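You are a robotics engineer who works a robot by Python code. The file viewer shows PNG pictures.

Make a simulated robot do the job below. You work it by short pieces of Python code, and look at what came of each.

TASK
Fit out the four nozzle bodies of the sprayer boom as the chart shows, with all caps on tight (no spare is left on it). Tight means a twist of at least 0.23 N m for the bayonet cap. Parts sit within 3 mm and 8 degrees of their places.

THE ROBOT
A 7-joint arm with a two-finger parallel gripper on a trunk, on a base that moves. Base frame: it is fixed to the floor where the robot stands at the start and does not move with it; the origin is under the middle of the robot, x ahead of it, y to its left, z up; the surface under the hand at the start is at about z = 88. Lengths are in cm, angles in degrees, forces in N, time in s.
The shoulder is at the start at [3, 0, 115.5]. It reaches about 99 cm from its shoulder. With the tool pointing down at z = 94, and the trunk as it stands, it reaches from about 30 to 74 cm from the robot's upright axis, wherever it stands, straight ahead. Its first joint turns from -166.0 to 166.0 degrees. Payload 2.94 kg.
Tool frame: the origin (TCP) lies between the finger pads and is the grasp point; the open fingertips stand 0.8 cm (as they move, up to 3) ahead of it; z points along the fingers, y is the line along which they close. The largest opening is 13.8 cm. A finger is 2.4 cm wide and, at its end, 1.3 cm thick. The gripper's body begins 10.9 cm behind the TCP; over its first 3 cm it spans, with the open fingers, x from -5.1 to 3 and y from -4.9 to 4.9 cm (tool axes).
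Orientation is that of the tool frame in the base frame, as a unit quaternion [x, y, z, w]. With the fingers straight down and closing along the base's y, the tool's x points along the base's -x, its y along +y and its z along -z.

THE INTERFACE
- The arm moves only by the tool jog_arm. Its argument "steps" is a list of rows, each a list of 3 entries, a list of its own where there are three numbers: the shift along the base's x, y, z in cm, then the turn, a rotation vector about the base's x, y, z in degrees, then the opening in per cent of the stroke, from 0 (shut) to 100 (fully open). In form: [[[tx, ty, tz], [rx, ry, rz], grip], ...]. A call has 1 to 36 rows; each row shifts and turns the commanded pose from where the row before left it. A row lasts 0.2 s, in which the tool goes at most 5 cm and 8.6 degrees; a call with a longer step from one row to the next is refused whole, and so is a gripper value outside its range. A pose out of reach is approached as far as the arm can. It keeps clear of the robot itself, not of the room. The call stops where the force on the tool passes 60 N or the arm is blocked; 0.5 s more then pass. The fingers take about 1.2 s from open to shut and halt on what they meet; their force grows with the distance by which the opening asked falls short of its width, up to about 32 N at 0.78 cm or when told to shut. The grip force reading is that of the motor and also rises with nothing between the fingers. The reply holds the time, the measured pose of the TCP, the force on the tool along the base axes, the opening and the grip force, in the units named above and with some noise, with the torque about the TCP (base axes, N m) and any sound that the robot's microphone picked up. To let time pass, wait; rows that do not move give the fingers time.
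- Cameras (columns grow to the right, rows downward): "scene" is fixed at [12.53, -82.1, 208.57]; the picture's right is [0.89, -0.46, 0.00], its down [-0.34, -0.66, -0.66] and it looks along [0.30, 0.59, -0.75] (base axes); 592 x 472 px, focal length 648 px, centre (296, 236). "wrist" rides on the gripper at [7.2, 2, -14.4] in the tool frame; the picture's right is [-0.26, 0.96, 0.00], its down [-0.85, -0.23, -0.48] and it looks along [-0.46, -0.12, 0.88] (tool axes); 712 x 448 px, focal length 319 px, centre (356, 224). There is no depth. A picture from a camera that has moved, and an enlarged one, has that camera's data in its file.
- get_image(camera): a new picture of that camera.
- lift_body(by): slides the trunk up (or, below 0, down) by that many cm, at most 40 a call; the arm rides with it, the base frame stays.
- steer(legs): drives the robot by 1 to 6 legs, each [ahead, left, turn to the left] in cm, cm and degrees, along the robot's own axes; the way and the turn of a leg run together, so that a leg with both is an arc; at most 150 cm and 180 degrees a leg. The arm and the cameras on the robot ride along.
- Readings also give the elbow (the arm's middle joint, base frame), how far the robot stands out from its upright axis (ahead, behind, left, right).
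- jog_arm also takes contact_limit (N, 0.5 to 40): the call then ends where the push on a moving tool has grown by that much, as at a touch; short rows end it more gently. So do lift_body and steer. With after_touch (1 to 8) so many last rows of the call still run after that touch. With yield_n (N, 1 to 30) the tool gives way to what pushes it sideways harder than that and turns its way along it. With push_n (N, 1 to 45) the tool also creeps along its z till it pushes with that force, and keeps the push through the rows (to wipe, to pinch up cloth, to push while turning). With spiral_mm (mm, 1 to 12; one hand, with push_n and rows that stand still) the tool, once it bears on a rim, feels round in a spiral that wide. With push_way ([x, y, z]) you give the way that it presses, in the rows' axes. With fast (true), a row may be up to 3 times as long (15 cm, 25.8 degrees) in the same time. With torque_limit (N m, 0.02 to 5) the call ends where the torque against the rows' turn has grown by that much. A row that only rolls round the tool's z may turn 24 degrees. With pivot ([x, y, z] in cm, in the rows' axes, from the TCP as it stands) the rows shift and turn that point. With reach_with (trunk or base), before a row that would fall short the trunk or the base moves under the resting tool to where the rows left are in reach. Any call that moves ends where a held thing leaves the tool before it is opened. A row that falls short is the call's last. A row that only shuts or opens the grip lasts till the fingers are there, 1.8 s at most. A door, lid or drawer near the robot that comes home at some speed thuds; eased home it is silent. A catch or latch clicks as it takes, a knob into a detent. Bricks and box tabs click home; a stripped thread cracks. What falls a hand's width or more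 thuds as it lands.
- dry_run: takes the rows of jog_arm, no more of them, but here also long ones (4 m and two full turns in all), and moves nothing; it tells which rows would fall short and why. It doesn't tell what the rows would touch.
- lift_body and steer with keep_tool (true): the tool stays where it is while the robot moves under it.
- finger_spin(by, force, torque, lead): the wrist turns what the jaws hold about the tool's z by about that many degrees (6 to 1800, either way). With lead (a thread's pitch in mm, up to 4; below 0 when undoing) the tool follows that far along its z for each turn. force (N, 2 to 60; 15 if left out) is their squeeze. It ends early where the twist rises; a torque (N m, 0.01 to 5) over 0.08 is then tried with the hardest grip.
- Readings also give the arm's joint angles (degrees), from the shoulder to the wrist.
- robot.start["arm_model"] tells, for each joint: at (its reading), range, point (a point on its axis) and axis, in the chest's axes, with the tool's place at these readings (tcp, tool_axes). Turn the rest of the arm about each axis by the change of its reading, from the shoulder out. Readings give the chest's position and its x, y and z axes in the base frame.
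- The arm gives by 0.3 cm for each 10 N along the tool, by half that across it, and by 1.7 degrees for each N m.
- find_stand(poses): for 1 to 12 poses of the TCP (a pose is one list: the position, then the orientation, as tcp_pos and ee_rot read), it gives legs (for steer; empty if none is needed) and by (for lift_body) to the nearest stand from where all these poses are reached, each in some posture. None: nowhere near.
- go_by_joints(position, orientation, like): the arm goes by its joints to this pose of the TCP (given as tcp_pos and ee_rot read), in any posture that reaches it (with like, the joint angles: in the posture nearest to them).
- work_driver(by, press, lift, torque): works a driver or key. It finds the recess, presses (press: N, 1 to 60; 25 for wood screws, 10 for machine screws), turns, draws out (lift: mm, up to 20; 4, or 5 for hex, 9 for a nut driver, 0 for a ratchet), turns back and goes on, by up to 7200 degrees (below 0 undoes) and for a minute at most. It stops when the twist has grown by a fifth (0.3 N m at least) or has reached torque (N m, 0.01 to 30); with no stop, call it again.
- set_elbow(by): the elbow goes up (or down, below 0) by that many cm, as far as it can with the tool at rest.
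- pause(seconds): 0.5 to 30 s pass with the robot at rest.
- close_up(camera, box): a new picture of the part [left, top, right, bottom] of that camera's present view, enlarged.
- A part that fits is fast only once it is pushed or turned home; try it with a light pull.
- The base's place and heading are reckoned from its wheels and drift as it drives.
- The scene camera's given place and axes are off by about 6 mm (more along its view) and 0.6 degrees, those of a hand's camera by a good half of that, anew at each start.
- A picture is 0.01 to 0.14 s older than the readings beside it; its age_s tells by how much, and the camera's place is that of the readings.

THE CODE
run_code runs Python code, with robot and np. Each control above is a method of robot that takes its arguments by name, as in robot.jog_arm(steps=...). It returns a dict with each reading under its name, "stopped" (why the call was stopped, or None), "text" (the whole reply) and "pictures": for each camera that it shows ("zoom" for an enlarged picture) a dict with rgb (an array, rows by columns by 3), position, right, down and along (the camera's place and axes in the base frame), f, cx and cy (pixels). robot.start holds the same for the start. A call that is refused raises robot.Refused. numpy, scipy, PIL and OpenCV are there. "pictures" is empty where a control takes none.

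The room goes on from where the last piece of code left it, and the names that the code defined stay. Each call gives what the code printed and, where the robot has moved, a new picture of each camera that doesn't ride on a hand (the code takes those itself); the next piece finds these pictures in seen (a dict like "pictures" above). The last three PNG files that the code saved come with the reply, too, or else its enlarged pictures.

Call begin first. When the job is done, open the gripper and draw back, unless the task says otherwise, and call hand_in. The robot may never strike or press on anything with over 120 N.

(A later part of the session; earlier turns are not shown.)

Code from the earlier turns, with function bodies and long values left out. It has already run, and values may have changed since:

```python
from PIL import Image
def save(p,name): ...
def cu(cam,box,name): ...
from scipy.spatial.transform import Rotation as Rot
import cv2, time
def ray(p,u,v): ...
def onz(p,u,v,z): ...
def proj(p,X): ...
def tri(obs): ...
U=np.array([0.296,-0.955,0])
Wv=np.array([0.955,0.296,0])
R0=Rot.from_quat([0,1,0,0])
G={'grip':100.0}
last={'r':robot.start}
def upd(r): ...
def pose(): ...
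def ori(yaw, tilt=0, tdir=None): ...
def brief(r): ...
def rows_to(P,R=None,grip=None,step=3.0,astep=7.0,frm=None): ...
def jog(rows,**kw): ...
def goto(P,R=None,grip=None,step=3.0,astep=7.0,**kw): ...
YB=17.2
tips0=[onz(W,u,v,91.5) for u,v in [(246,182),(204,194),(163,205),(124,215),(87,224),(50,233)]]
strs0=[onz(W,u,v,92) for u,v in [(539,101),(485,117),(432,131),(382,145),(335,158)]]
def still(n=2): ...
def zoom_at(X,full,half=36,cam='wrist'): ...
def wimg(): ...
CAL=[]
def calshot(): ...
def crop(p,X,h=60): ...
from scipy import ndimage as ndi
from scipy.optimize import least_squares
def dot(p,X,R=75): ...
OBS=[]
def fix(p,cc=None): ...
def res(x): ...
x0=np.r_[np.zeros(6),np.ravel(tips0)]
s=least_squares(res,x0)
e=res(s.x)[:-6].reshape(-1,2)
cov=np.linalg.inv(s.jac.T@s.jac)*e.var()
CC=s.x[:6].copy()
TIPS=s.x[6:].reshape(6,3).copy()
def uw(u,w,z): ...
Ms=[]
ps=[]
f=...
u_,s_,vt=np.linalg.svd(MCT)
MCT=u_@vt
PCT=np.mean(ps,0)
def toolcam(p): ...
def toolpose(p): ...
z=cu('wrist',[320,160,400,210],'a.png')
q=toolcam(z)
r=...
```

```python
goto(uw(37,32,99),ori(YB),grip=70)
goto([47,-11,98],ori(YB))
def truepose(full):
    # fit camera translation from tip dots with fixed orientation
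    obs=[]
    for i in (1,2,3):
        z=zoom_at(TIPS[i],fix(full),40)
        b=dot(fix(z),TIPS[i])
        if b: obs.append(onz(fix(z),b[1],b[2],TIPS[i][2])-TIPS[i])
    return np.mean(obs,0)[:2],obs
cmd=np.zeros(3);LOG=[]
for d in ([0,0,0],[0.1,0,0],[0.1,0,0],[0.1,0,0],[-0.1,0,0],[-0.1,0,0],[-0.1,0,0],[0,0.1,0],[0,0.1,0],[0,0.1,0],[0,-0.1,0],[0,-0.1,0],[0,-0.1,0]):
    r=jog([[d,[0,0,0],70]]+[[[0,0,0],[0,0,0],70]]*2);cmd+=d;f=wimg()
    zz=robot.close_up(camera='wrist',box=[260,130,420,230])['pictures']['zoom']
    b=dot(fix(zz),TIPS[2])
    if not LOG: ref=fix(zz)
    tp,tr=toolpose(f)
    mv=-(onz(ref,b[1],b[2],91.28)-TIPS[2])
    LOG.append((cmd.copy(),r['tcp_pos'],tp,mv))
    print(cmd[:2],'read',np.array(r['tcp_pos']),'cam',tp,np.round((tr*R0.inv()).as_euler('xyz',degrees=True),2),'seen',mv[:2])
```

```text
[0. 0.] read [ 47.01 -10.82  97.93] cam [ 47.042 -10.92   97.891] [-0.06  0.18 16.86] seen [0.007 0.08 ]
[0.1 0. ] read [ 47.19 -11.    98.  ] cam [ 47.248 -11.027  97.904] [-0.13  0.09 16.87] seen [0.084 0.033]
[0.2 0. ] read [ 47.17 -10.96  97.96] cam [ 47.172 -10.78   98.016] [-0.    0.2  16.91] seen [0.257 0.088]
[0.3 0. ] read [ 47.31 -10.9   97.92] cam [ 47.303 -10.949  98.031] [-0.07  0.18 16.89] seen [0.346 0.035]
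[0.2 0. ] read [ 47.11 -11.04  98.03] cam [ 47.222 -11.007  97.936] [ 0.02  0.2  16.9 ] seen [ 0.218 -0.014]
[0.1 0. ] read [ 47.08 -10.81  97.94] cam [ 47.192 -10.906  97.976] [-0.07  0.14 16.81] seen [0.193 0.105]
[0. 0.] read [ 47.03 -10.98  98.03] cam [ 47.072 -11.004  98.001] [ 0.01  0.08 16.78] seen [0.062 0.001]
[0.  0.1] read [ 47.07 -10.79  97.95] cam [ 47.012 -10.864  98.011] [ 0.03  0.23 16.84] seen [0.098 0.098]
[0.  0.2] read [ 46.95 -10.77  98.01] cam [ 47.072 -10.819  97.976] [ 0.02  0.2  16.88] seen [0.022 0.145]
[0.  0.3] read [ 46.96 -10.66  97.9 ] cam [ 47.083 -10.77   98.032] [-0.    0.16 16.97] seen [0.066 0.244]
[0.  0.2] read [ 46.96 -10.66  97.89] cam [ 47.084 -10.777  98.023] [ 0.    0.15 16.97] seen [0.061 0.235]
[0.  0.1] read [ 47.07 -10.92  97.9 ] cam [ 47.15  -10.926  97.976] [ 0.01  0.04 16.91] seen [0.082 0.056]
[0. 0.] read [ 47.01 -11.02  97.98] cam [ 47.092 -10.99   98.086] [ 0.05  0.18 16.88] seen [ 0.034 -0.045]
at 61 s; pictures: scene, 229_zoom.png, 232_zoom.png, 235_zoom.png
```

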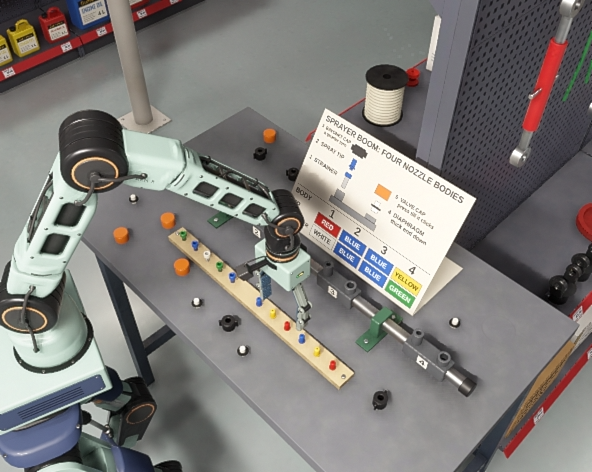

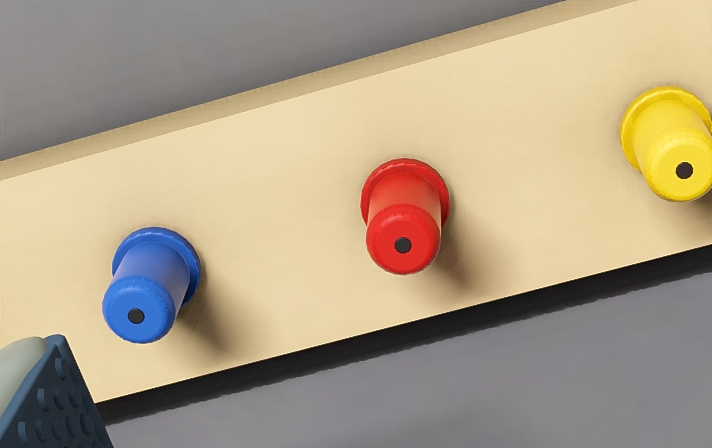

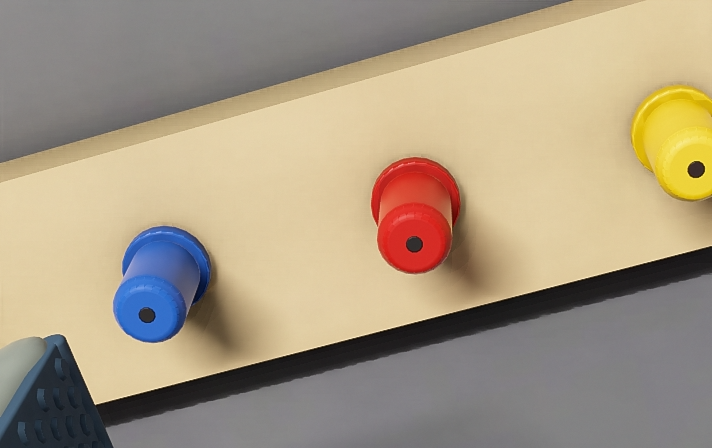

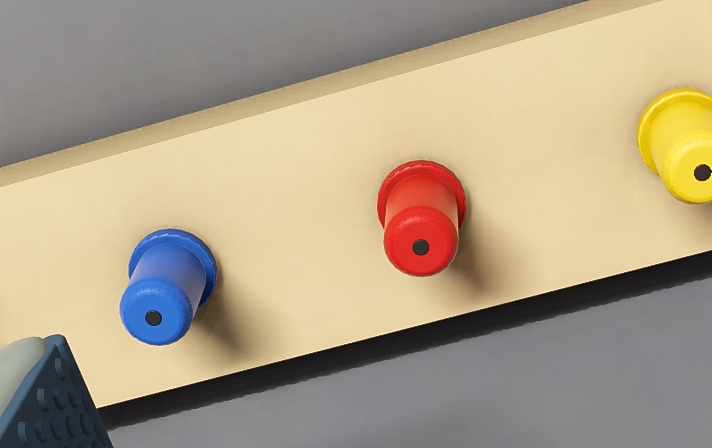

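```python
def projN(p,X):
    d=np.asarray(X,float)-p['position']; z=d@p['along']
    return np.stack([p['cx']+p['f']*(d@p['right'])/z,p['cy']+p['f']*(d@p['down'])/z],-1)
def sample(p,X,blur=0.8):
    uv=projN(p,X).astype(np.float32)-0.5
    im=cv2.GaussianBlur(np.asarray(p['rgb']).astype(np.float32),(0,0),blur) if blur else np.asarray(p['rgb']).astype(np.float32)
    return cv2.remap(im,uv[...,0],uv[...,1],cv2.INTER_LINEAR,borderMode=cv2.BORDER_REPLICATE)
def rect(p,X,half=1.5,n=300):
    a=(np.arange(n)+.5)/n*2*half-half
    P=np.zeros((n,n,3));P[...,0]=X[0]-a[:,None];P[...,1]=X[1]-a[None,:];P[...,2]=X[2]
    return np.clip(sample(p,P,0),0,255).astype(np.uint8)
def circfit(p,X,radii,search=0.35,angs=None,fit_r=False):
    """find centre (on plane z=X[2]) of concentric circles with given radii"""
    X=np.array(X,float);radii=np.atleast_1d(radii).astype(float)
    th=np.linspace(0,2*np.pi,72,endpoint=False) if angs is None else np.radians(angs)
    half=radii.max()+search+0.25;res_=0.01;n=int(2*half/res_)
    a=(np.arange(n)-n//2)*res_
    P=np.zeros((n,n,3));P[...,0]=X[0]+a[:,None];P[...,1]=X[1]+a[None,:];P[...,2]=X[2]
    I=np.sqrt(sample(p,P,0.6)+4);I=cv2.GaussianBlur(I,(0,0),1.2)
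    gx=np.gradient(I,axis=0);gy=np.gradient(I,axis=1)
    c_,s_=np.cos(th),np.sin(th)
    def score(dx,dy,rr):
        tot=0
        for r_ in rr:
            ix=((np.asarray(dx)[...,None]+r_*c_)/res_+n//2).astype(np.float32);iy=((np.asarray(dy)[...,None]+r_*s_)/res_+n//2).astype(np.float32)
            sh=ix.shape;ix=ix.reshape(-1,len(th));iy=iy.reshape(-1,len(th))
            a_=cv2.remap(gx,iy,ix,cv2.INTER_LINEAR);b_=cv2.remap(gy,iy,ix,cv2.INTER_LINEAR)
            g=np.linalg.norm(a_*c_[None,:,None]+b_*s_[None,:,None],axis=-1)
            tot=tot+np.sqrt(g).mean(-1).reshape(sh[:-1])
        return tot/len(rr)
    g=np.arange(-search,search+1e-6,0.015);DX,DY=np.meshgrid(g,g,indexing='ij')
    best=None
    for sc in ([1.0] if not fit_r else np.arange(0.85,1.151,0.015)):
        S=score(DX,DY,radii*sc);k=np.unravel_index(S.argmax(),S.shape)
        if best is None or S[k]>best[0]: best=(S[k],DX[k],DY[k],sc)
    g=np.arange(-0.02,0.021,0.004);DX,DY=np.meshgrid(g+best[1],g+best[2],indexing='ij')
    S=score(DX,DY,radii*best[3]);k=np.unravel_index(S.argmax(),S.shape)
    return X+[DX[k],DY[k],0],radii*best[3],float(S[k])
def drawc(p,items,h=None,X=None,size=None):
    im=np.ascontiguousarray(np.asarray(p['rgb']).astype(np.uint8)).copy()
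    th=np.linspace(0,2*np.pi,48,endpoint=False)
    for Xc,rr in items:
        for r_ in np.atleast_1d(rr):
            for u,v in projN(p,np.array(Xc)+np.c_[r_*np.cos(th),r_*np.sin(th),0*th]):
                cv2.circle(im,(int(round((u-.5)*16)),int(round((v-.5)*16))),12,(255,0,255),-1,cv2.LINE_AA,4)
    if h:
        q=dict(p);q['rgb']=im;im=crop(q,X if X is not None else items[0][0],h)
        if size: im=cv2.resize(im,(size,size),interpolation=cv2.INTER_AREA)
    return im
def sheet(ims,name,cols=5):
    h=max(i.shape[0] for i in ims);w=max(i.shape[1] for i in ims)
    rows_=(len(ims)+cols-1)//cols;out=np.zeros((rows_*h,min(cols,len(ims))*w,3),np.uint8)
    for k,i in enumerate(ims): out[k//cols*h:k//cols*h+i.shape[0],k%cols*w:k%cols*w+i.shape[1]]=i
    Image.fromarray(out).save(name)
ims=[];ob=[]
for C in CAL:
    p=C['z']['s4']
    if p is None: continue
    q=fix(p);X0=np.array([42.2,5.8,91.9])
    Xc,rr,sc=circfit(q,X0,[0.4,0.72],0.6,fit_r=True);print(Xc,rr,sc)
    ims.append(drawc(q,[(Xc,rr)],120));ob.append((q,*proj(q,Xc)))
sheet(ims,'a.png')
```

```text
[42.23   5.736 91.9  ] [0.436 0.785] 1.0649192401204577
[42.271  5.511 91.9  ] [0.436 0.785] 1.0830750042698263
[42.402  5.5   91.9  ] [0.436 0.785] 1.052712467810792
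[42.238  5.388 91.9  ] [0.436 0.785] 0.9932126779859611
[42.121  5.249 91.9  ] [0.376 0.677] 0.32511088646849107
[42.08   5.624 91.9  ] [0.436 0.785] 1.014608263957585
[42.151  5.68  91.9  ] [0.43  0.774] 1.097353172179205
at 61 s; pictures: a.png
```

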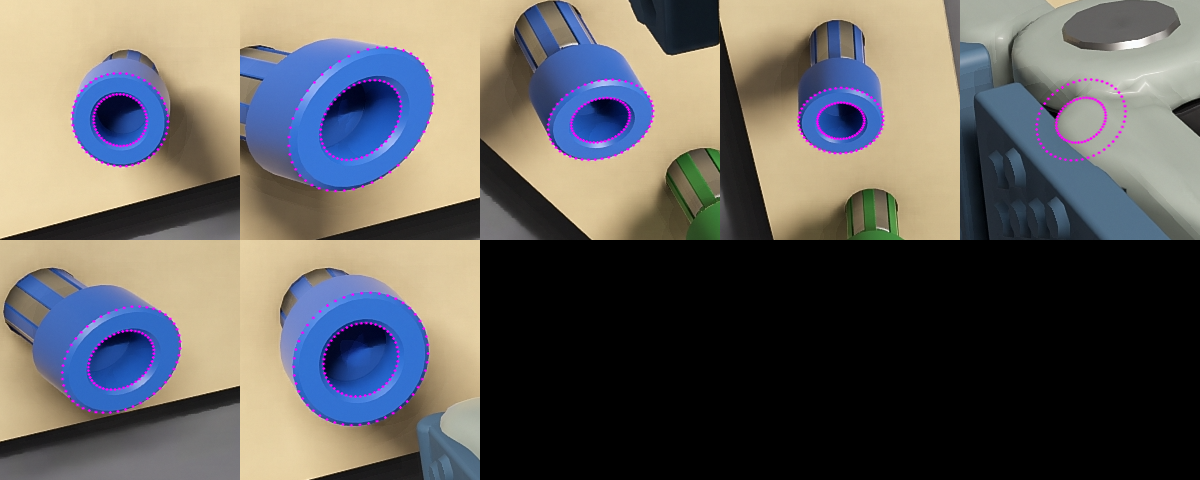

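```python
CMD={'p':np.mean([np.array(l[1])*0.5+l[2]*0.5-l[0] for l in LOG],0)+LOG[-1][0],'R':toolpose(f)[1]}
print(CMD['p'])
def resync(r):
    CMD['p']=np.array(r['tcp_pos'],float);CMD['R']=Rot.from_quat(r['ee_rot'])
def blend(p,R,k=0.25):
    CMD['p']=CMD['p']+k*(np.array(p)-CMD['p'])
    CMD['R']=Rot.from_rotvec(k*(R*CMD['R'].inv()).as_rotvec())*CMD['R']
def jog(rows,free=True,**kw):
    r=None
    for i in range(0,len(rows),36):
        part=rows[i:i+36]
        r=upd(robot.jog_arm(steps=part,**kw))
        for d,rv,g in part:
            CMD['p']=CMD['p']+d;CMD['R']=Rot.from_rotvec(np.radians(rv))*CMD['R']
        G['grip']=part[-1][2]
        err=np.linalg.norm(CMD['p']-r['tcp_pos'])
        if r['stopped'] or 'push_n' in kw or 'yield_n' in kw or 'pivot' in kw:
            if r['stopped']: print('STOPPED',r['stopped'])
            resync(r);break
        elif err>0.6 and free:
            print('OFF by',np.array(r['tcp_pos'])-CMD['p'],r['text'][-300:]);resync(r);break
        elif free and any(np.any(x[0]) or np.any(x[1]) for x in part): blend(r['tcp_pos'],Rot.from_quat(r['ee_rot']))
    return r
def goto(P,R=None,grip=None,step=3.0,astep=7.0,settle=1,**kw):
    rows=rows_to(P,R,grip,step,astep,frm=(CMD['p'],CMD['R']))
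    rows+=[[[0,0,0],[0,0,0],rows[-1][2]]]*settle
    return jog(rows,**kw)
def setgrip(g,n=1):
    return jog([[[0,0,0],[0,0,0],float(g)]]*n)
def perm(q):
    Pm=np.array([[0,1,0],[0,0,1],[1,0,0]],float)
    o=dict(q)
    for k in('position','right','down','along'):o[k]=Pm@q[k]
    return o
goto([44,-11,102],ori(YB))
FI=[]
for g in (40,30,20,10,0):
    r=setgrip(g,2);z=robot.close_up(camera='wrist',box=[240,140,480,290])['pictures']['zoom'];FI.append((g,r['opening'],z))
sheet([x[2]['rgb'] for x in FI],'a.png',cols=2)
print([(g,o) for g,o,z in FI])
```

```text
[ 47.033 -10.956  97.973]
[(40, 5.45), (30, 4.1), (20, 2.79), (10, 1.41), (0, 0.0)]
at 67 s; pictures: scene, a.png
```

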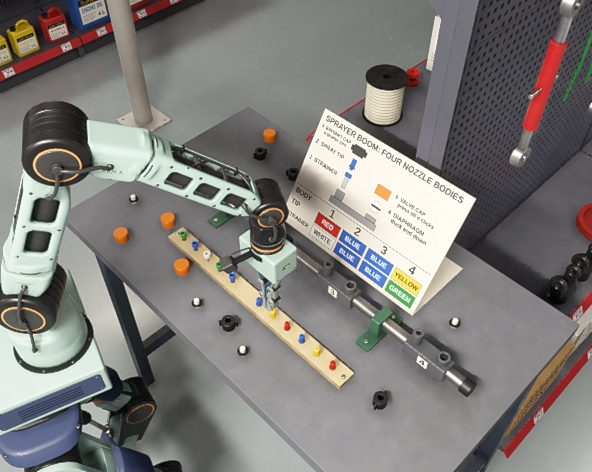

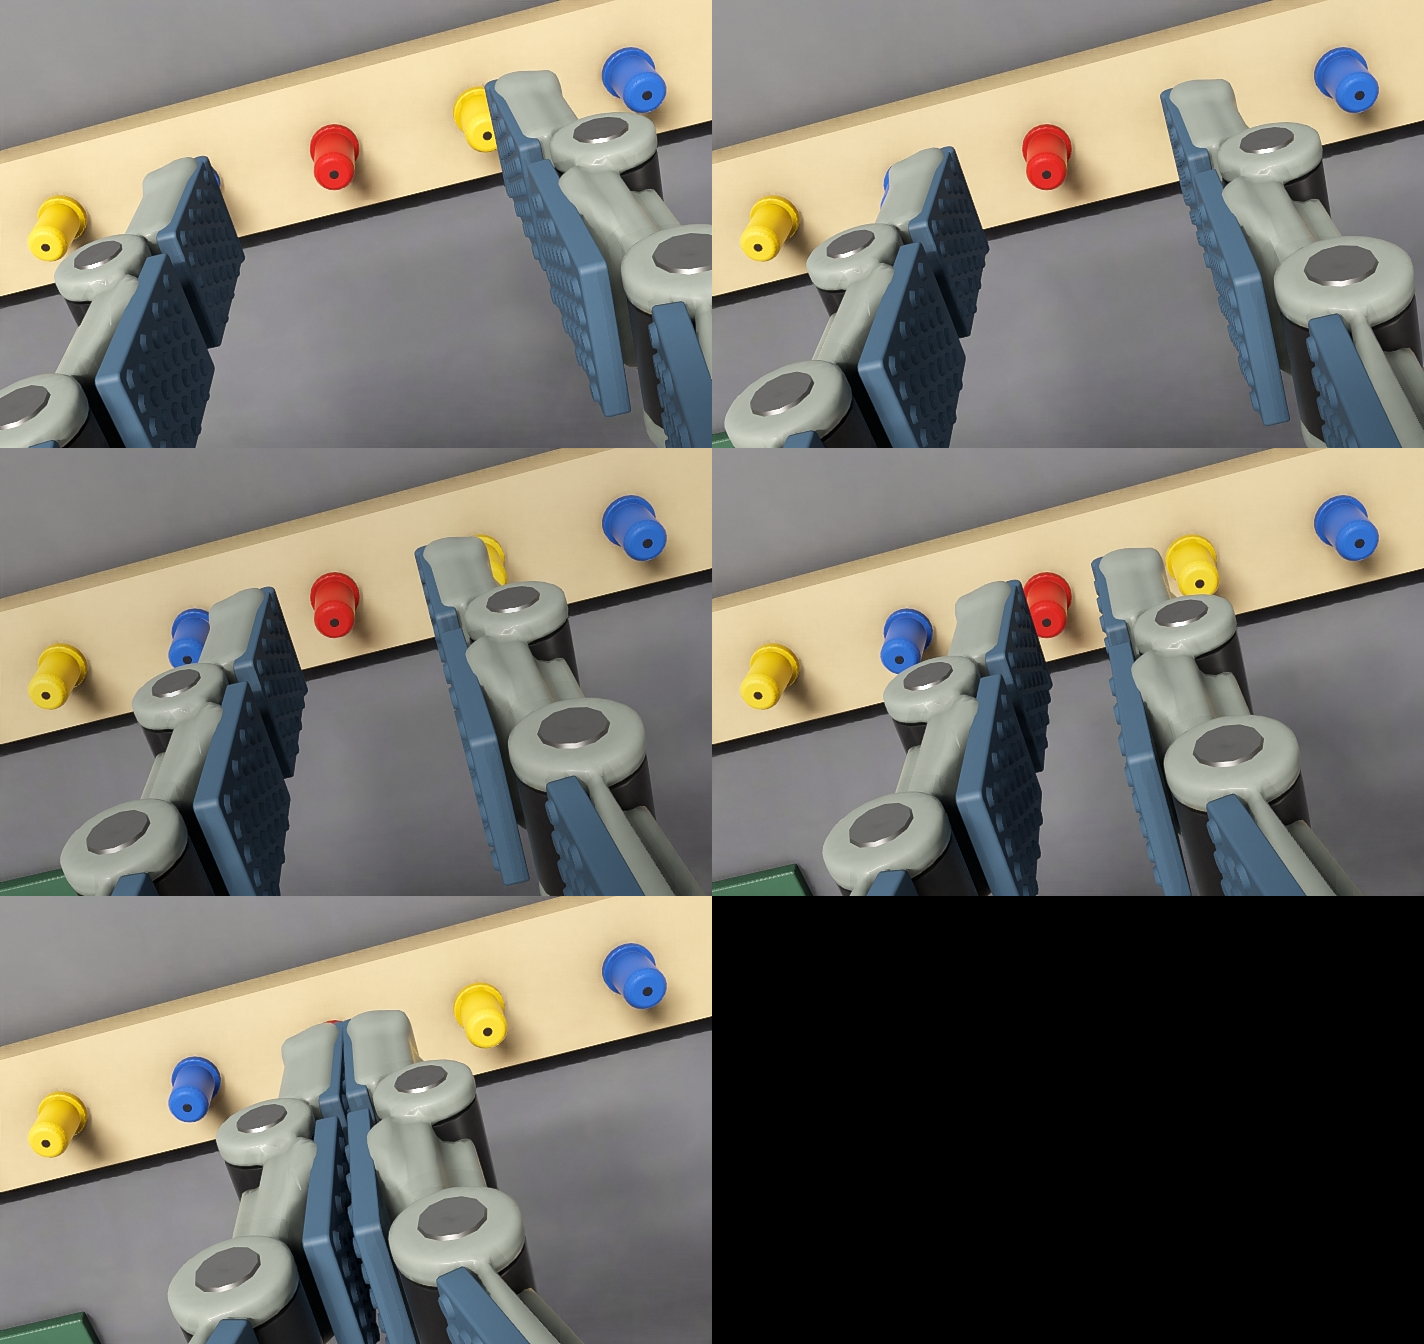

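```python
cor=[((207,157),(486,83),(244,257)),((951-712,147),(1161-712,92),(989-712,247)),((273,587-448),(416,549-448),(307,688-448)),((1019-712,580-448),(1092-712,560-448),(1052-712,679-448)),((343,1021-896),(346,1020-896),None)]
def onx(q,u,v,x):
    o,d=ray(q,u,v);return o+d*(x-o[0])/d[0]
for (g,o,z),c3 in zip(FI,cor):
    q=toolcam(z)
    print(g,o,onx(q,*c3[0],1.05),onx(q,*c3[1],1.05),onx(q,*c3[2],-1.05) if c3[2] else None)
```

```text
40 5.45 [ 1.05  -2.949  3.55 ] [1.05  2.819 3.592] [-1.05  -2.799  2.943]
30 4.1 [ 1.05  -2.275  3.641] [1.05  2.082 3.632] [-1.05  -2.088  3.026]
20 2.79 [ 1.05  -1.549  3.588] [1.05  1.413 3.613] [-1.05  -1.439  3.006]
10 1.41 [ 1.05  -0.831  3.48 ] [1.05  0.674 3.527] [-1.05  -0.733  3.043]
0 0.0 [ 1.05  -0.086  3.346] [ 1.05  -0.025  3.358] None
at 67 s; pictures: none, as the robot has not moved
```

```python
tips0=[x for x in TIPS]
def calshot():
    r=still(2); full=wimg()
    zs={}
    for i,X in enumerate(tips0): zs['t%d'%i]=zoom_at(X,fix(full),40)
    for i,X in enumerate(strs0): zs['s%d'%i]=zoom_at(X,fix(full),40) if i>=3 else None
    CAL.append({'r':{k:v for k,v in r.items() if k!='pictures'},'full':full,'z':zs}); brief(r)
def orix(yaw,tilt,roll):
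    return Rot.from_euler('z',yaw,degrees=True)*Rot.from_euler('x',roll,degrees=True)*Rot.from_euler('y',-tilt,degrees=True)*R0
n0=len(CAL)
goto([46,-11,101],ori(YB,25),grip=80);calshot()
goto([46,-9,99],ori(YB,35));calshot()
goto([46,-9,101],orix(YB,10,25));calshot()
goto([46,-12,101],orix(YB,10,-25));calshot()
goto([46,-12,102],orix(YB,0,-32));calshot()
goto([46,-9,102],orix(YB,0,32));calshot()
goto([45,-11,101],orix(YB,-15,0));calshot()
goto([46,-11,101],orix(YB,0,0));calshot()
for ci in range(n0,len(CAL)):
    C=CAL[ci]
    for i in range(6):
        p=C['z']['t%d'%i]
        if p is None: continue
        b=dot(fix(p),tips0[i])
        if b: OBS.append((ci,i,p,b[1],b[2]))
# per-view pose noise as nuisance parameters
NV=len(CAL)
def res2(x):
    out=[]
    dv=x[24:].reshape(NV,6)
    for ci,i,p,u,v in OBS:
        q=fix(fix(p,x[:6]),dv[ci]);X=x[6+3*i:9+3*i]
        dist=np.linalg.norm(X-q['position'])
        out+=list((proj(q,X)-[u,v])/q['f']*dist/0.004)
    return np.r_[out,x[:3]/0.4,x[3:6]/0.4,(dv/[.05,.05,.05,.08,.08,.08]).ravel()]
s2=least_squares(res2,np.r_[CC,TIPS.ravel(),np.zeros(NV*6)])
print(s2.x[:6]);print(s2.x[6:24].reshape(6,3));e=res2(s2.x)[:2*len(OBS)];print(e.std(),len(OBS));print(s2.x[24:].reshape(NV,6).std(0))
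print(np.sqrt(np.diag(np.linalg.inv(s2.jac.T@s2.jac)))[:9])
save(CAL[n0+1]['full'],'a.png')
```

```text
t 68.5 p [46.05, -10.93, 101.07] rv [  0.2 -24.9  17.4] F [0.7, 0.1, -0.2] T [0.04, 0.0, -0.04] op 11.04 gf 0.0 stop None {}
t 70.0 p [45.92, -9.03, 99.01] rv [ -0.2 -34.8  17.5] F [0.7, 0.5, 0.6] T [-0.02, -0.01, -0.02] op 11.04 gf 0.0 stop None {}
t 72.3 p [46.02, -9.05, 101.04] rv [25.2 -9.2 12.9] F [0.2, 0.1, -1.1] T [-0.01, -0.02, -0.02] op 11.04 gf 0.1 stop None {}
t 74.9 p [45.97, -12.03, 101.01] rv [-25.   -9.2  21.6] F [0.2, -0.8, -0.4] T [0.0, -0.01, 0.02] op 11.04 gf 0.1 stop None {}
t 76.4 p [45.87, -12.14, 102.05] rv [-32.3   0.1  17.3] F [0.8, 0.3, 1.0] T [0.0, 0.03, 0.0] op 11.04 gf 0.2 stop None {}
t 79.5 p [45.9, -8.97, 101.89] rv [32.   0.2 17.2] F [-0.1, -0.1, -0.8] T [-0.06, 0.01, 0.01] op 11.04 gf 0.1 stop None {}
t 81.6 p [44.99, -11.02, 101.03] rv [ 0.2 14.9 17.2] F [-0.7, 0.1, -0.7] T [0.0, 0.0, -0.02] op 11.04 gf 0.0 stop None {}
t 83.2 p [46.01, -11.18, 100.97] rv [-0.2  0.1 17.1] F [0.7, -0.6, -0.2] T [-0.01, 0.0, 0.03] op 11.04 gf 0.1 stop None {}
[-0.212 -0.112 -0.101 -0.031 -0.215  0.105]
[[ 44.942  -2.798  91.524]
 [ 46.278  -7.092  91.531]
 [ 47.619 -11.381  91.531]
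 [ 48.955 -15.671  91.532]
 [ 50.287 -19.959  91.538]
 [ 51.622 -24.24   91.543]]
0.32439385339542065 95
[0.037 0.046 0.045 0.04  0.046 0.049]
[0.028 0.032 0.051 0.048 0.063 0.086 0.025 0.026 0.052]
at 83 s; pictures: scene, a.png
```

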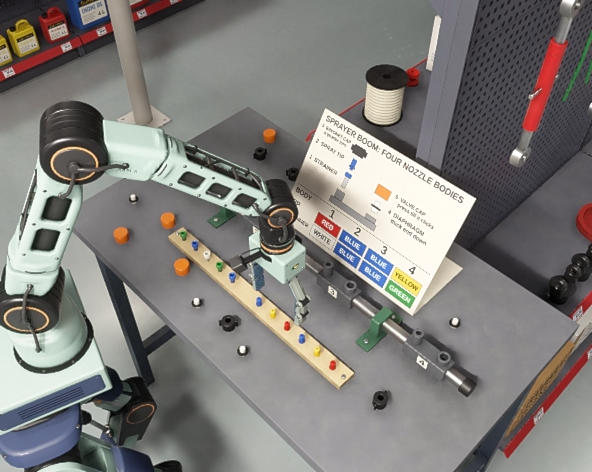

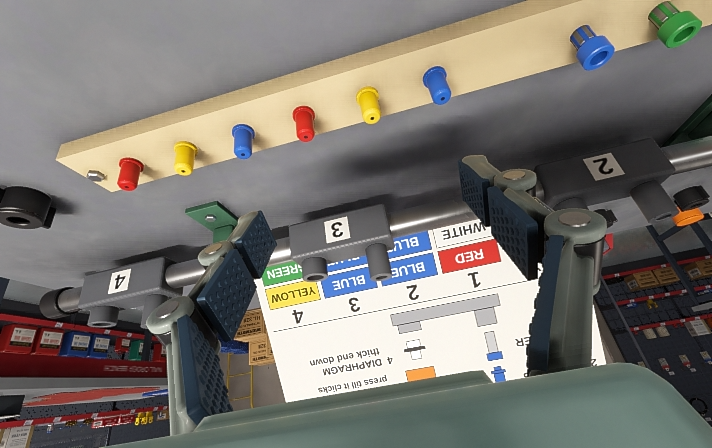

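```python
CC=s2.x[:6].copy();TIPS=s2.x[6:24].reshape(6,3).copy();DV=s2.x[24:].reshape(NV,6)
YB=17.3;U=np.array([np.sin(np.radians(YB)),-np.cos(np.radians(YB)),0]);Wv=np.array([np.cos(np.radians(YB)),np.sin(np.radians(YB)),0])
for (g,o,z),c3 in zip(FI,cor):
    q=toolcam(z)
    print(g,o,onx(q,*c3[0],1.13),onx(q,*c3[1],1.13),onx(q,*c3[2],-1.13) if c3[2] else None)
ob=[]
for ci,C in enumerate(CAL):
    p=C['z'].get('s4')
    if p is None: continue
    q=fix(fix(p),DV[ci]);X0=np.array([42.25,5.8,91.9])
    Xc,rr,sc=circfit(q,X0,[0.436,0.785],0.5)
    if sc>0.8: ob.append((q,*proj(q,Xc)))
print(tri(ob))
ST4=tri(ob)[0]
def side(q,X,zlo,zhi,half=1.5,pxcm=120):
    # warp to vertical plane through X facing camera
    d=np.array(X)-q['position'];d[2]=0;d/=np.linalg.norm(d);e=np.array([d[1],-d[0],0])
    a=np.arange(-half,half,1/pxcm);zz=np.arange(zhi,zlo,-1/pxcm)
    P=np.zeros((len(zz),len(a),3));P[:]=np.array([X[0],X[1],0]);P+=a[None,:,None]*e;P[...,2]=zz[:,None]
    im=np.ascontiguousarray(np.clip(sample(q,P,0),0,255).astype(np.uint8))
    for z_ in np.arange(np.ceil(zlo*2)/2,zhi,0.5):
        y=int((zhi-z_)*pxcm);cv2.line(im,(0,y),(im.shape[1],y),(255,0,255),1);cv2.putText(im,'%.1f'%z_,(2,y-2),0,0.4,(255,255,255),1)
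    for x_ in np.arange(-np.floor(half*2)/2,half,0.5):
        x=int((x_+half)*pxcm);cv2.line(im,(x,0),(x,14),(255,0,255),1)
    return im
ims=[]
for ci in (n0+1,n0+4):
    C=CAL[ci]
    if C['z']['s4']: ims.append(side(fix(fix(C['z']['s4']),DV[ci]),ST4,88,93.5))
    ims.append(side(fix(fix(C['z']['t1']),DV[ci]),TIPS[1],88,93.5))
sheet(ims,'a.png')
```

```text
40 5.45 [ 1.13  -2.837  2.992] [1.13  2.836 3.084] [-1.13  -2.786  2.792]
30 4.1 [ 1.13  -2.175  3.088] [1.13  2.11  3.117] [-1.13  -2.072  2.881]
20 2.79 [ 1.13  -1.461  3.042] [1.13  1.451 3.093] [-1.13  -1.419  2.867]
10 1.41 [ 1.13  -0.755  2.942] [1.13  0.725 3.001] [-1.13  -0.709  2.91 ]
0 0.0 [ 1.13  -0.022  2.815] [1.13  0.039 2.827] None
(array([42.263,  5.793, 91.745]), [array([-0.2,  0. ]), array([ 0.6, -0.1]), array([ 0.1, -0.2]), array([-0.2, -0. ]), array([-0.5,  0.3]), array([-0.2,  0.1]), array([-0.7,  0.2]), array([ 0.4, -1.1]), array([0.1, 0.1]), array([0.1, 0.3]), array([ 0.9, -0.2]), array([ 0.2, -0.2])])
at 83 s; pictures: a.png
```

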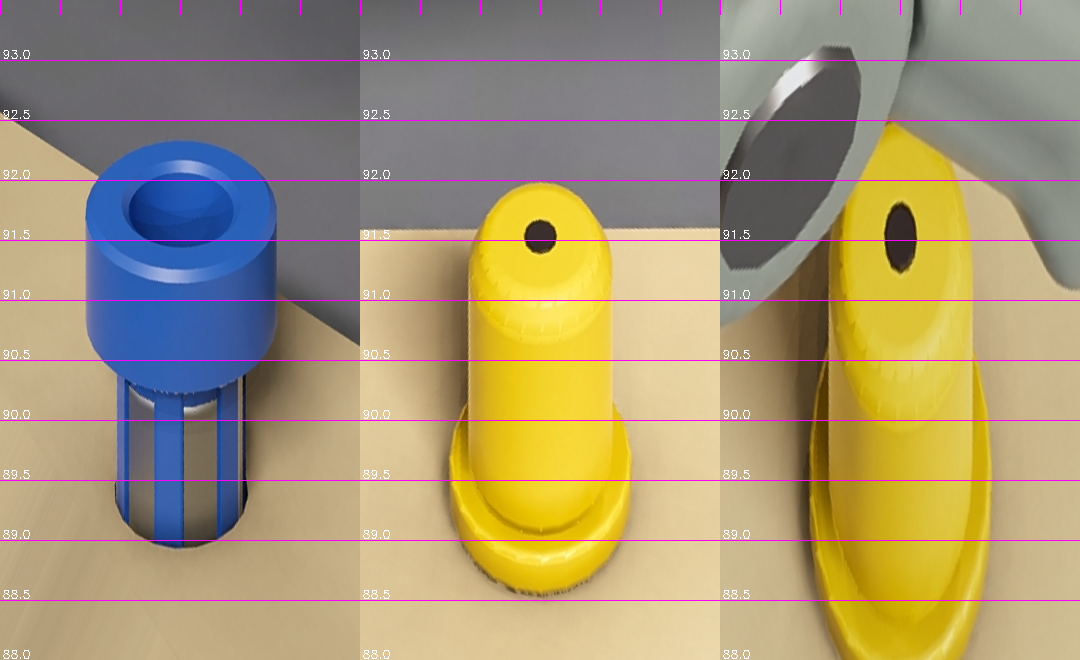

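```python
SOCK={'n1':uw(-28.6,56.8,97),'v1':uw(-21.6,56.8,96),'n2':uw(-3.2,56.8,97),'v2':uw(3.8,56.8,96),'n3':uw(22.2,56.8,97),'v3':uw(29.2,56.8,96),'n4':uw(47.6,56.8,97),'v4':uw(54.6,56.8,96)}
SV=[]
def shot(D,keys,half=45):
    r=still(1);full=wimg();zs={k:zoom_at(D[k],fix(full),half) for k in keys};SV.append({'full':full,'z':zs});brief(r);return full
goto(uw(25,45,106),ori(YB),grip=80)
goto(uw(26,56,104),ori(YB));shot(SOCK,['n3','v3'])
goto(uw(26,54,104),ori(YB,30));shot(SOCK,['n3','v3'])
goto(uw(14,56,104),ori(YB));shot(SOCK,['n3','v3','n2','v2'])
goto(uw(0,56,104),ori(YB));shot(SOCK,['n2','v2'])
goto(uw(0,54,104),ori(YB,30));shot(SOCK,['n2','v2'])
goto(uw(-13,56,104),ori(YB));shot(SOCK,['n2','v2','n1','v1'])
goto(uw(-25,56,104),ori(YB));shot(SOCK,['n1','v1'])
sheet([SV[0]['z']['n3']['rgb'],SV[0]['z']['v3']['rgb'],SV[1]['z']['n3']['rgb'],SV[1]['z']['v3']['rgb']],'a.png',cols=2)
save(SV[-1]['full'],'b.png')
```

```text
t 86.0 p [61.26, -7.79, 103.92] rv [ 0.   0.  17.1] F [-0.8, -0.4, 0.5] T [-0.04, 0.0, 0.01] op 11.04 gf 0.0 stop None {}
t 87.9 p [59.25, -8.77, 103.83] rv [ -0.2 -30.1  17.6] F [0.9, 0.0, 0.7] T [0.05, 0.02, -0.01] op 11.04 gf 0.0 stop None {}
t 89.8 p [57.48, 3.24, 104.06] rv [-0.  -0.2 17.4] F [1.6, 0.0, -0.5] T [0.02, 0.0, -0.03] op 11.04 gf 0.1 stop None {}
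t 91.6 p [53.53, 16.73, 103.93] rv [ 0.1  0.1 17.4] F [0.6, -0.2, -0.1] T [0.0, 0.0, -0.01] op 11.04 gf 0.0 stop None {}
t 93.4 p [51.51, 16.01, 104.0] rv [ -0.1 -30.1  17.3] F [0.4, -0.2, 0.0] T [-0.01, 0.01, 0.04] op 11.04 gf 0.1 stop None {}
t 95.3 p [49.21, 29.21, 104.04] rv [-0.2  0.  17.2] F [-0.8, -0.6, -0.5] T [0.01, -0.01, 0.01] op 11.04 gf 0.1 stop None {}
t 96.9 p [45.68, 40.27, 104.34] rv [ 0.2 -0.  17.1] F [0.1, -0.1, 0.2] T [0.0, -0.01, -0.03] op 11.04 gf 0.0 stop None {}
at 97 s; pictures: scene, a.png, b.png
```

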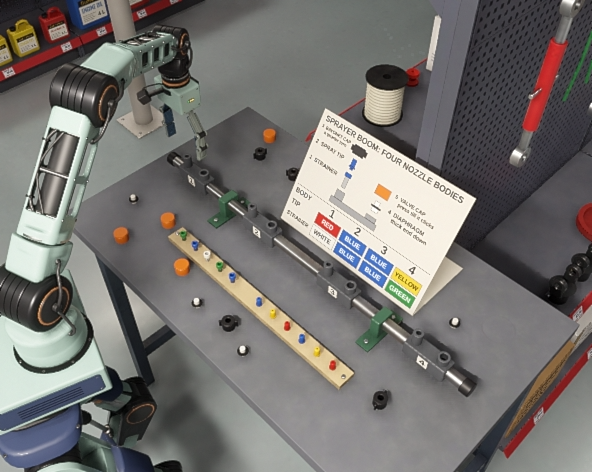

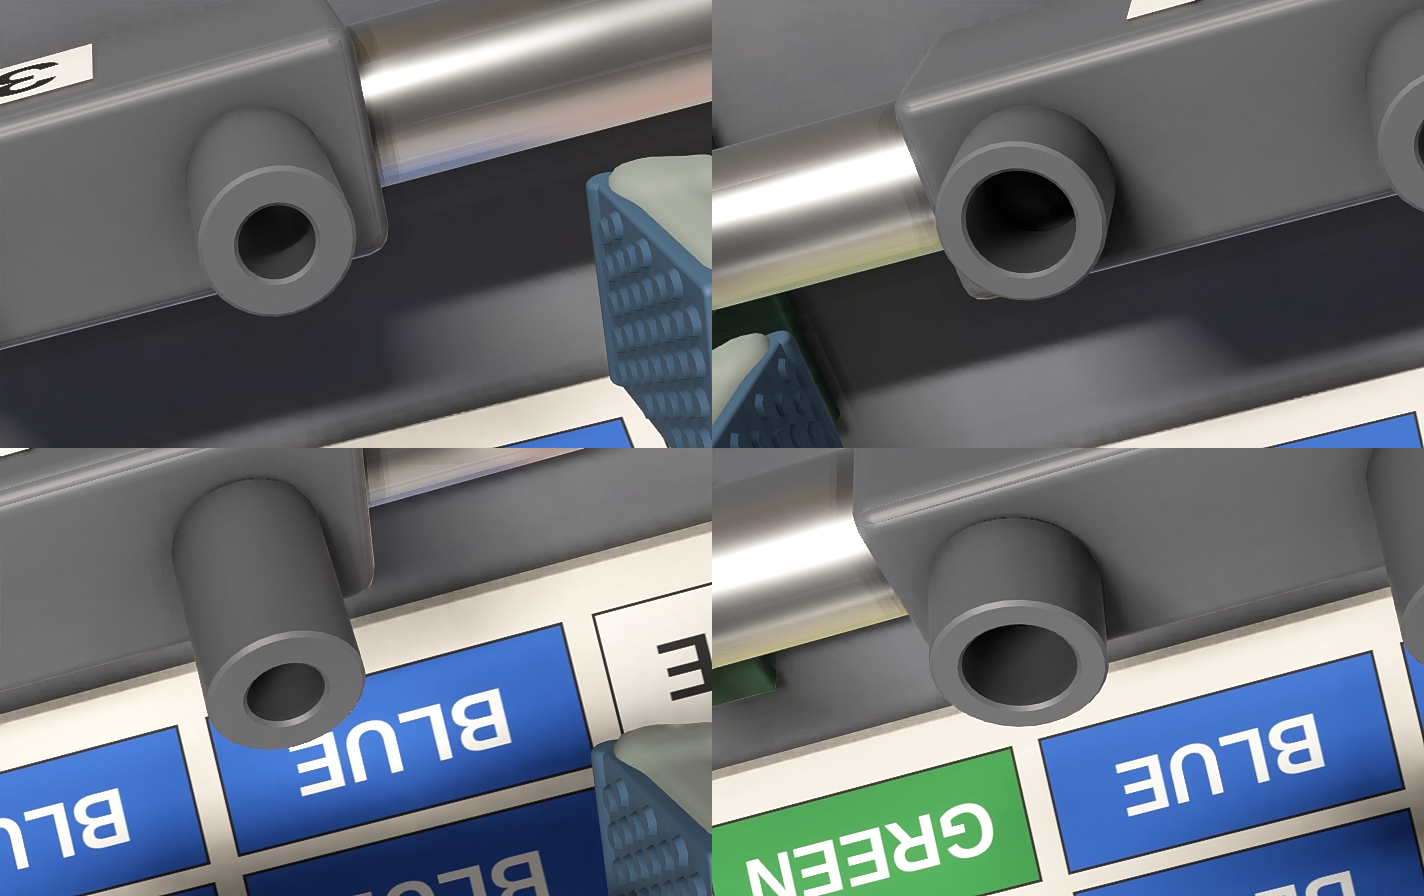

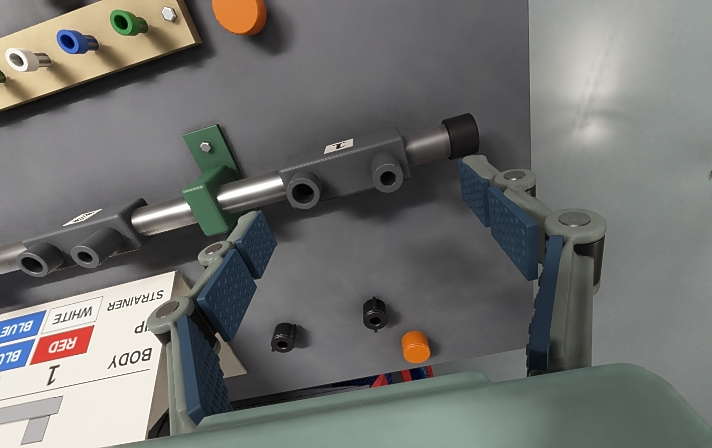

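```python
Xn=tri([(fix(SV[0]['z']['n3']),275,241),(fix(SV[1]['z']['n3']),285,692-448)]);Xv=tri([(fix(SV[0]['z']['v3']),1019-712,221),(fix(SV[1]['z']['v3']),1019-712,665-448)]);print(Xn,Xv)
Xn=Xn[0];Xv=Xv[0]
print(circfit(fix(SV[0]['z']['n3']),Xn,[0.6],0.2,fit_r=True),circfit(fix(SV[0]['z']['n3']),Xn,[1.2],0.2,fit_r=True))
print(circfit(fix(SV[0]['z']['v3']),Xv,[0.9],0.2,fit_r=True),circfit(fix(SV[0]['z']['v3']),Xv,[1.35],0.2,fit_r=True))
sheet([side(fix(SV[1]['z']['n3']),Xn,93,98.5,2),side(fix(SV[1]['z']['v3']),Xv,93,98.5,2)],'a.png')
print(Xn@U,Xn@Wv,Xv@U,Xv@Wv)
print(last['r']['text'])
```

```text
(array([60.966, -5.419, 97.192]), [array([ 3.7, -1.1]), array([-3.7,  1.1])]) (array([ 62.955, -11.759,  95.758]), [array([ 2.5, -0.6]), array([-2.5,  0.9])])
(array([61.01 , -5.439, 97.192]), array([0.537]), 1.2022050586346589) (array([61.01 , -5.443, 97.192]), array([1.11]), 0.7425816319758045)
(array([ 62.999, -11.768,  95.758]), array([0.833]), 1.2688923388384246) (array([ 62.995, -11.768,  95.758]), array([1.31]), 0.8160403724323703)
23.30344332057972 56.596501331869845 29.94857158092657 56.61002985572733
time_s: 96.9
tcp_pos: [45.68, 40.27, 104.34]
ee_rot: [-0.149, 0.989, 0.002, 0.0]
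contact_force: [0.1, -0.1, 0.2]
mean force: [0.67, -0.11, -0.03]
wrist_torque: [0.0, -0.01, -0.03]
opening: 11.04
grip_force: 0.0
joint angles: [-35.5, 39.0, 12.5, 73.7, -8.1, 68.1, 31.1]
elbow: [22.93, 15.4, 141.22]
joints allow a turn about the tool's z of: [170.0, -230.0]
trunk travel left (down, up): [-37.5, 7.9]
robot x, y, heading: [0.28, -0.22, -0.1]
stands out: [51.2, 28.3, 48.0, 28.3]
chest position: [0.01, -0.02, 115.43]
chest axes: [[1.0, 0.0, 0.0], [0.0, 1.0, 0.0001], [0.0, -0.0001, 1.0]]
at 97 s; pictures: a.png
```

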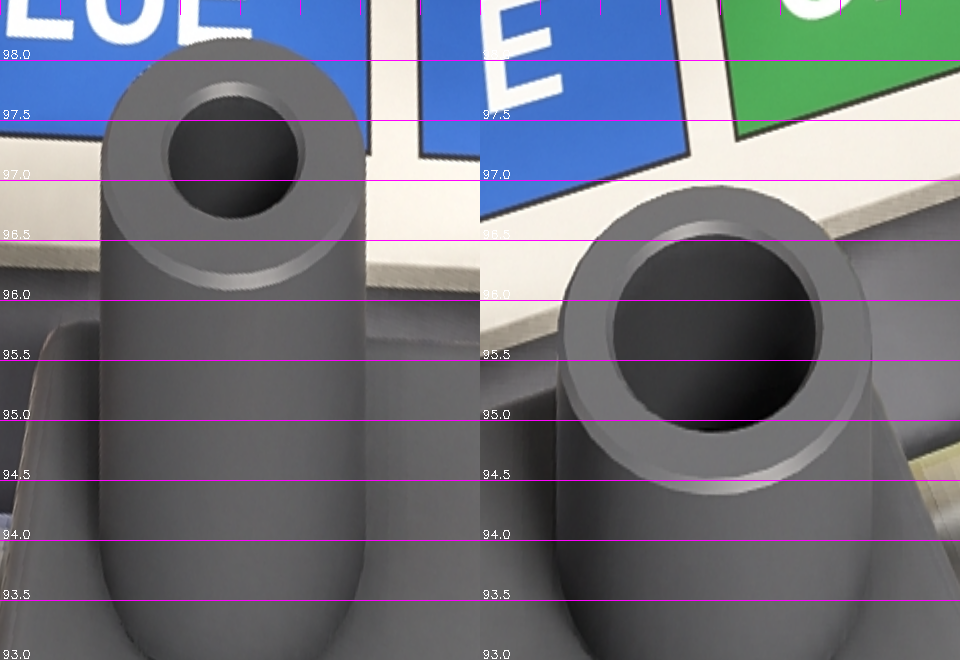

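```python
RN=[0.54,1.1];RV=[0.835,1.3]
for i,u in enumerate((-28.1,-2.4,23.3,49.0)):
    SOCK['n%d'%(i+1)]=uw(u,56.6,97.19);SOCK['v%d'%(i+1)]=uw(u+6.65,56.6,95.76)
ims=[]
for k in ['n1','v1','n2','v2','n3','v3']:
    ob=[]
    for S in SV:
        p=S['z'].get(k)
        if p is None: continue
        q=fix(p);Xc,rr,sc=circfit(q,SOCK[k],RN if k[0]=='n' else RV,0.9)
        ims.append(drawc(q,[(Xc,rr)],120,size=200));print(k,Xc,round(sc,2))
        if sc>0.7: ob.append((q,*proj(q,Xc)))
    X,e=tri(ob);print('   ->',X,round(X@U,2),round(X@Wv,2),e)
sheet(ims,'a.png',6)
```

```text
n1 [46.305 42.895 97.19 ] 0.32
n1 [45.833 42.756 97.19 ] 0.33
Traceback (most recent call last):
  File "code21", line 14, in <module>
    X,e=tri(ob);print('   ->',X,round(X@U,2),round(X@Wv,2),e)
        ~~~^^^^
  File "code3", line 26, in tri
    X=np.linalg.solve(A,b)
numpy.linalg.LinAlgError: Singular matrix
at 97 s; pictures: none, as the robot has not moved
```

```python
SOCK['n1']=onz(fix(SV[-1]['full']),388,178,97.19);SOCK['v1']=onz(fix(SV[-1]['full']),302,193,95.76)
print(SOCK['n1']@U,SOCK['v1']@U)
un1=SOCK['n1']@U
SOCK['n2']=uw((un1+23.3)/2,56.6,97.19);SOCK['v2']=uw((un1+23.3)/2+6.65,56.6,95.76)
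ims=[]
for k in ['n1','v1','n2','v2','n3','v3']:
    ob=[]
    for S in SV:
        p=S['z'].get(k)
        if p is None: continue
        q=fix(p);Xc,rr,sc=circfit(q,SOCK[k],RN if k[0]=='n' else RV,0.6)
        ims.append(drawc(q,[(Xc,rr)],120,size=200));print(k,Xc,round(sc,2))
        if sc>0.6: ob.append((q,*proj(q,Xc)))
    if len(ob)>1:
        X,e=tri(ob);print('   ->',X,round(X@U,2),round(X@Wv,2),e)
sheet(ims,'a.png',6)
```

```text
-26.637439710176455 -19.90010649959523
n1 [46.153 42.342 97.19 ] 0.96
n1 [46.142 42.267 97.19 ] 0.93
   -> [46.113 42.257 97.31 ] -26.63 56.59 [array([-0.2, -1.1]), array([0.2, 1. ])]
v1 [48.13  36.044 95.76 ] 0.8
v1 [48.134 35.897 95.76 ] 0.93
   -> [48.033 35.946 96.04 ] -20.04 56.55 [array([-0.2, -1.3]), array([0.3, 1.1])]
n2 [53.464 18.616 97.19 ] 1.11
n2 [53.588 18.564 97.19 ] 0.99
n2 [53.573 18.597 97.19 ] 1.0
n2 [53.588 18.436 97.19 ] 1.02
   -> [53.48  18.535 97.333] -1.79 56.57 [array([0.7, 3.3]), array([-0.6, -3.9]), array([-1.7,  2.7]), array([ 1.7, -1.6])]
v2 [55.442 12.259 95.76 ] 0.89
v2 [55.57  12.225 95.76 ] 1.01
v2 [55.566 12.24  95.76 ] 1.06
v2 [55.574 12.105 95.76 ] 1.08
   -> [55.462 12.234 95.892] 4.81 56.59 [array([1.2, 3.8]), array([-1.2, -3.2]), array([-1.1,  1.6]), array([ 1.4, -1.6])]
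n3 [61.009 -5.441 97.19 ] 0.99
n3 [60.96  -5.355 97.19 ] 1.05
n3 [60.938 -5.456 97.19 ] 0.7
   -> [60.937 -5.42  97.245] 23.3 56.57 [array([ 2.4, -3.6]), array([-3.6,  1.8]), array([1.2, 1.6])]
v3 [ 62.995 -11.768  95.76 ] 1.05
v3 [ 62.961 -11.708  95.76 ] 1.06
v3 [ 62.92  -11.809  95.76 ] 1.08
   -> [ 62.906 -11.739  95.843] 29.91 56.57 [array([ 0.9, -3.3]), array([-2.2,  1.6]), array([1.5, 1.9])]
at 97 s; pictures: a.png
```

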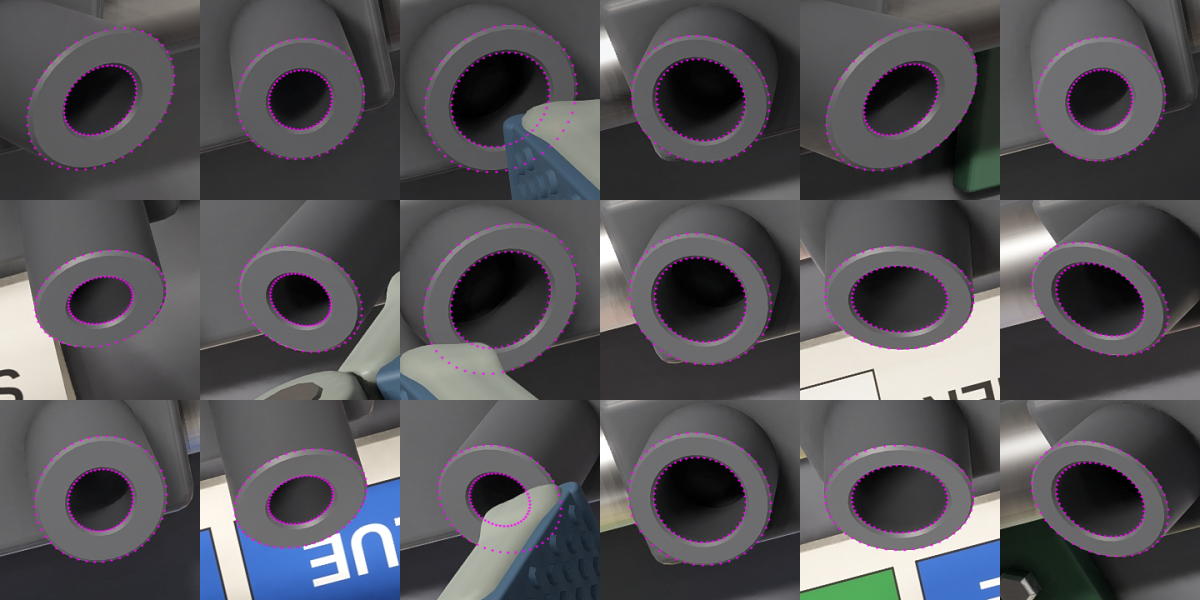

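```python
ZN=97.28;ZV=95.88
for i,u in enumerate((-26.7,-1.72,23.3,48.3)):
    SOCK['n%d'%(i+1)]=uw(u,56.57,ZN);SOCK['v%d'%(i+1)]=uw(u+6.6,56.57,ZV)
PT={'bay1':uw(-21.2,75.8,90.3),'bay2':uw(-9.3,76.4,90.3),'or4':uw(-25.3,83,90)}
SV=[]
goto(uw(-20,66,104),ori(YB+10,10));shot(PT,PT.keys())
goto(uw(-21,78,100),ori(YB+15,28));shot(PT,PT.keys())
sheet([SV[i]['z'][k]['rgb'] for k in PT for i in (0,1)],'a.png',cols=2)
save(SV[-1]['full'],'b.png')
for P,R in ((uw(-25.3,83,91.5),ori(YB+15,25)),(uw(-25.3,83,91.5),ori(YB+15,30)),(uw(-21.2,75.8,91.8),ori(YB+15,12)),(uw(-9.3,76.4,91.8),ori(YB+8,10))):
    print(robot.dry_run(steps=rows_to(P,R,frm=(CMD['p'],CMD['R'])))['text'])
```

```text
t 98.5 p [57.08, 38.58, 103.97] rv [  0.1 -10.3  27.5] F [0.9, 0.0, 0.3] T [-0.03, -0.02, 0.0] op 11.04 gf 0.1 stop None {}
t 100.4 p [68.62, 43.42, 99.98] rv [ -0.  -27.7  32.2] F [-0.6, -0.1, 0.0] T [0.0, 0.05, 0.04] op 11.04 gf 0.1 stop None {}
would fall short: row 4 (row 4: the arm is stretched; short by 2.3 cm and 1.0 degrees; no clear posture reaches the last pose from here; it does with the base 10.0 cm ahead and 0.0 to the left; it does with the tool turned by [28.0, -8.0, 9.0] degrees about the base axes; with reach_with the robot looks for a place from which the rows are in reach)
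every row is in reach
every row is in reach
every row is in reach
at 100 s; pictures: scene, a.png, b.png
```

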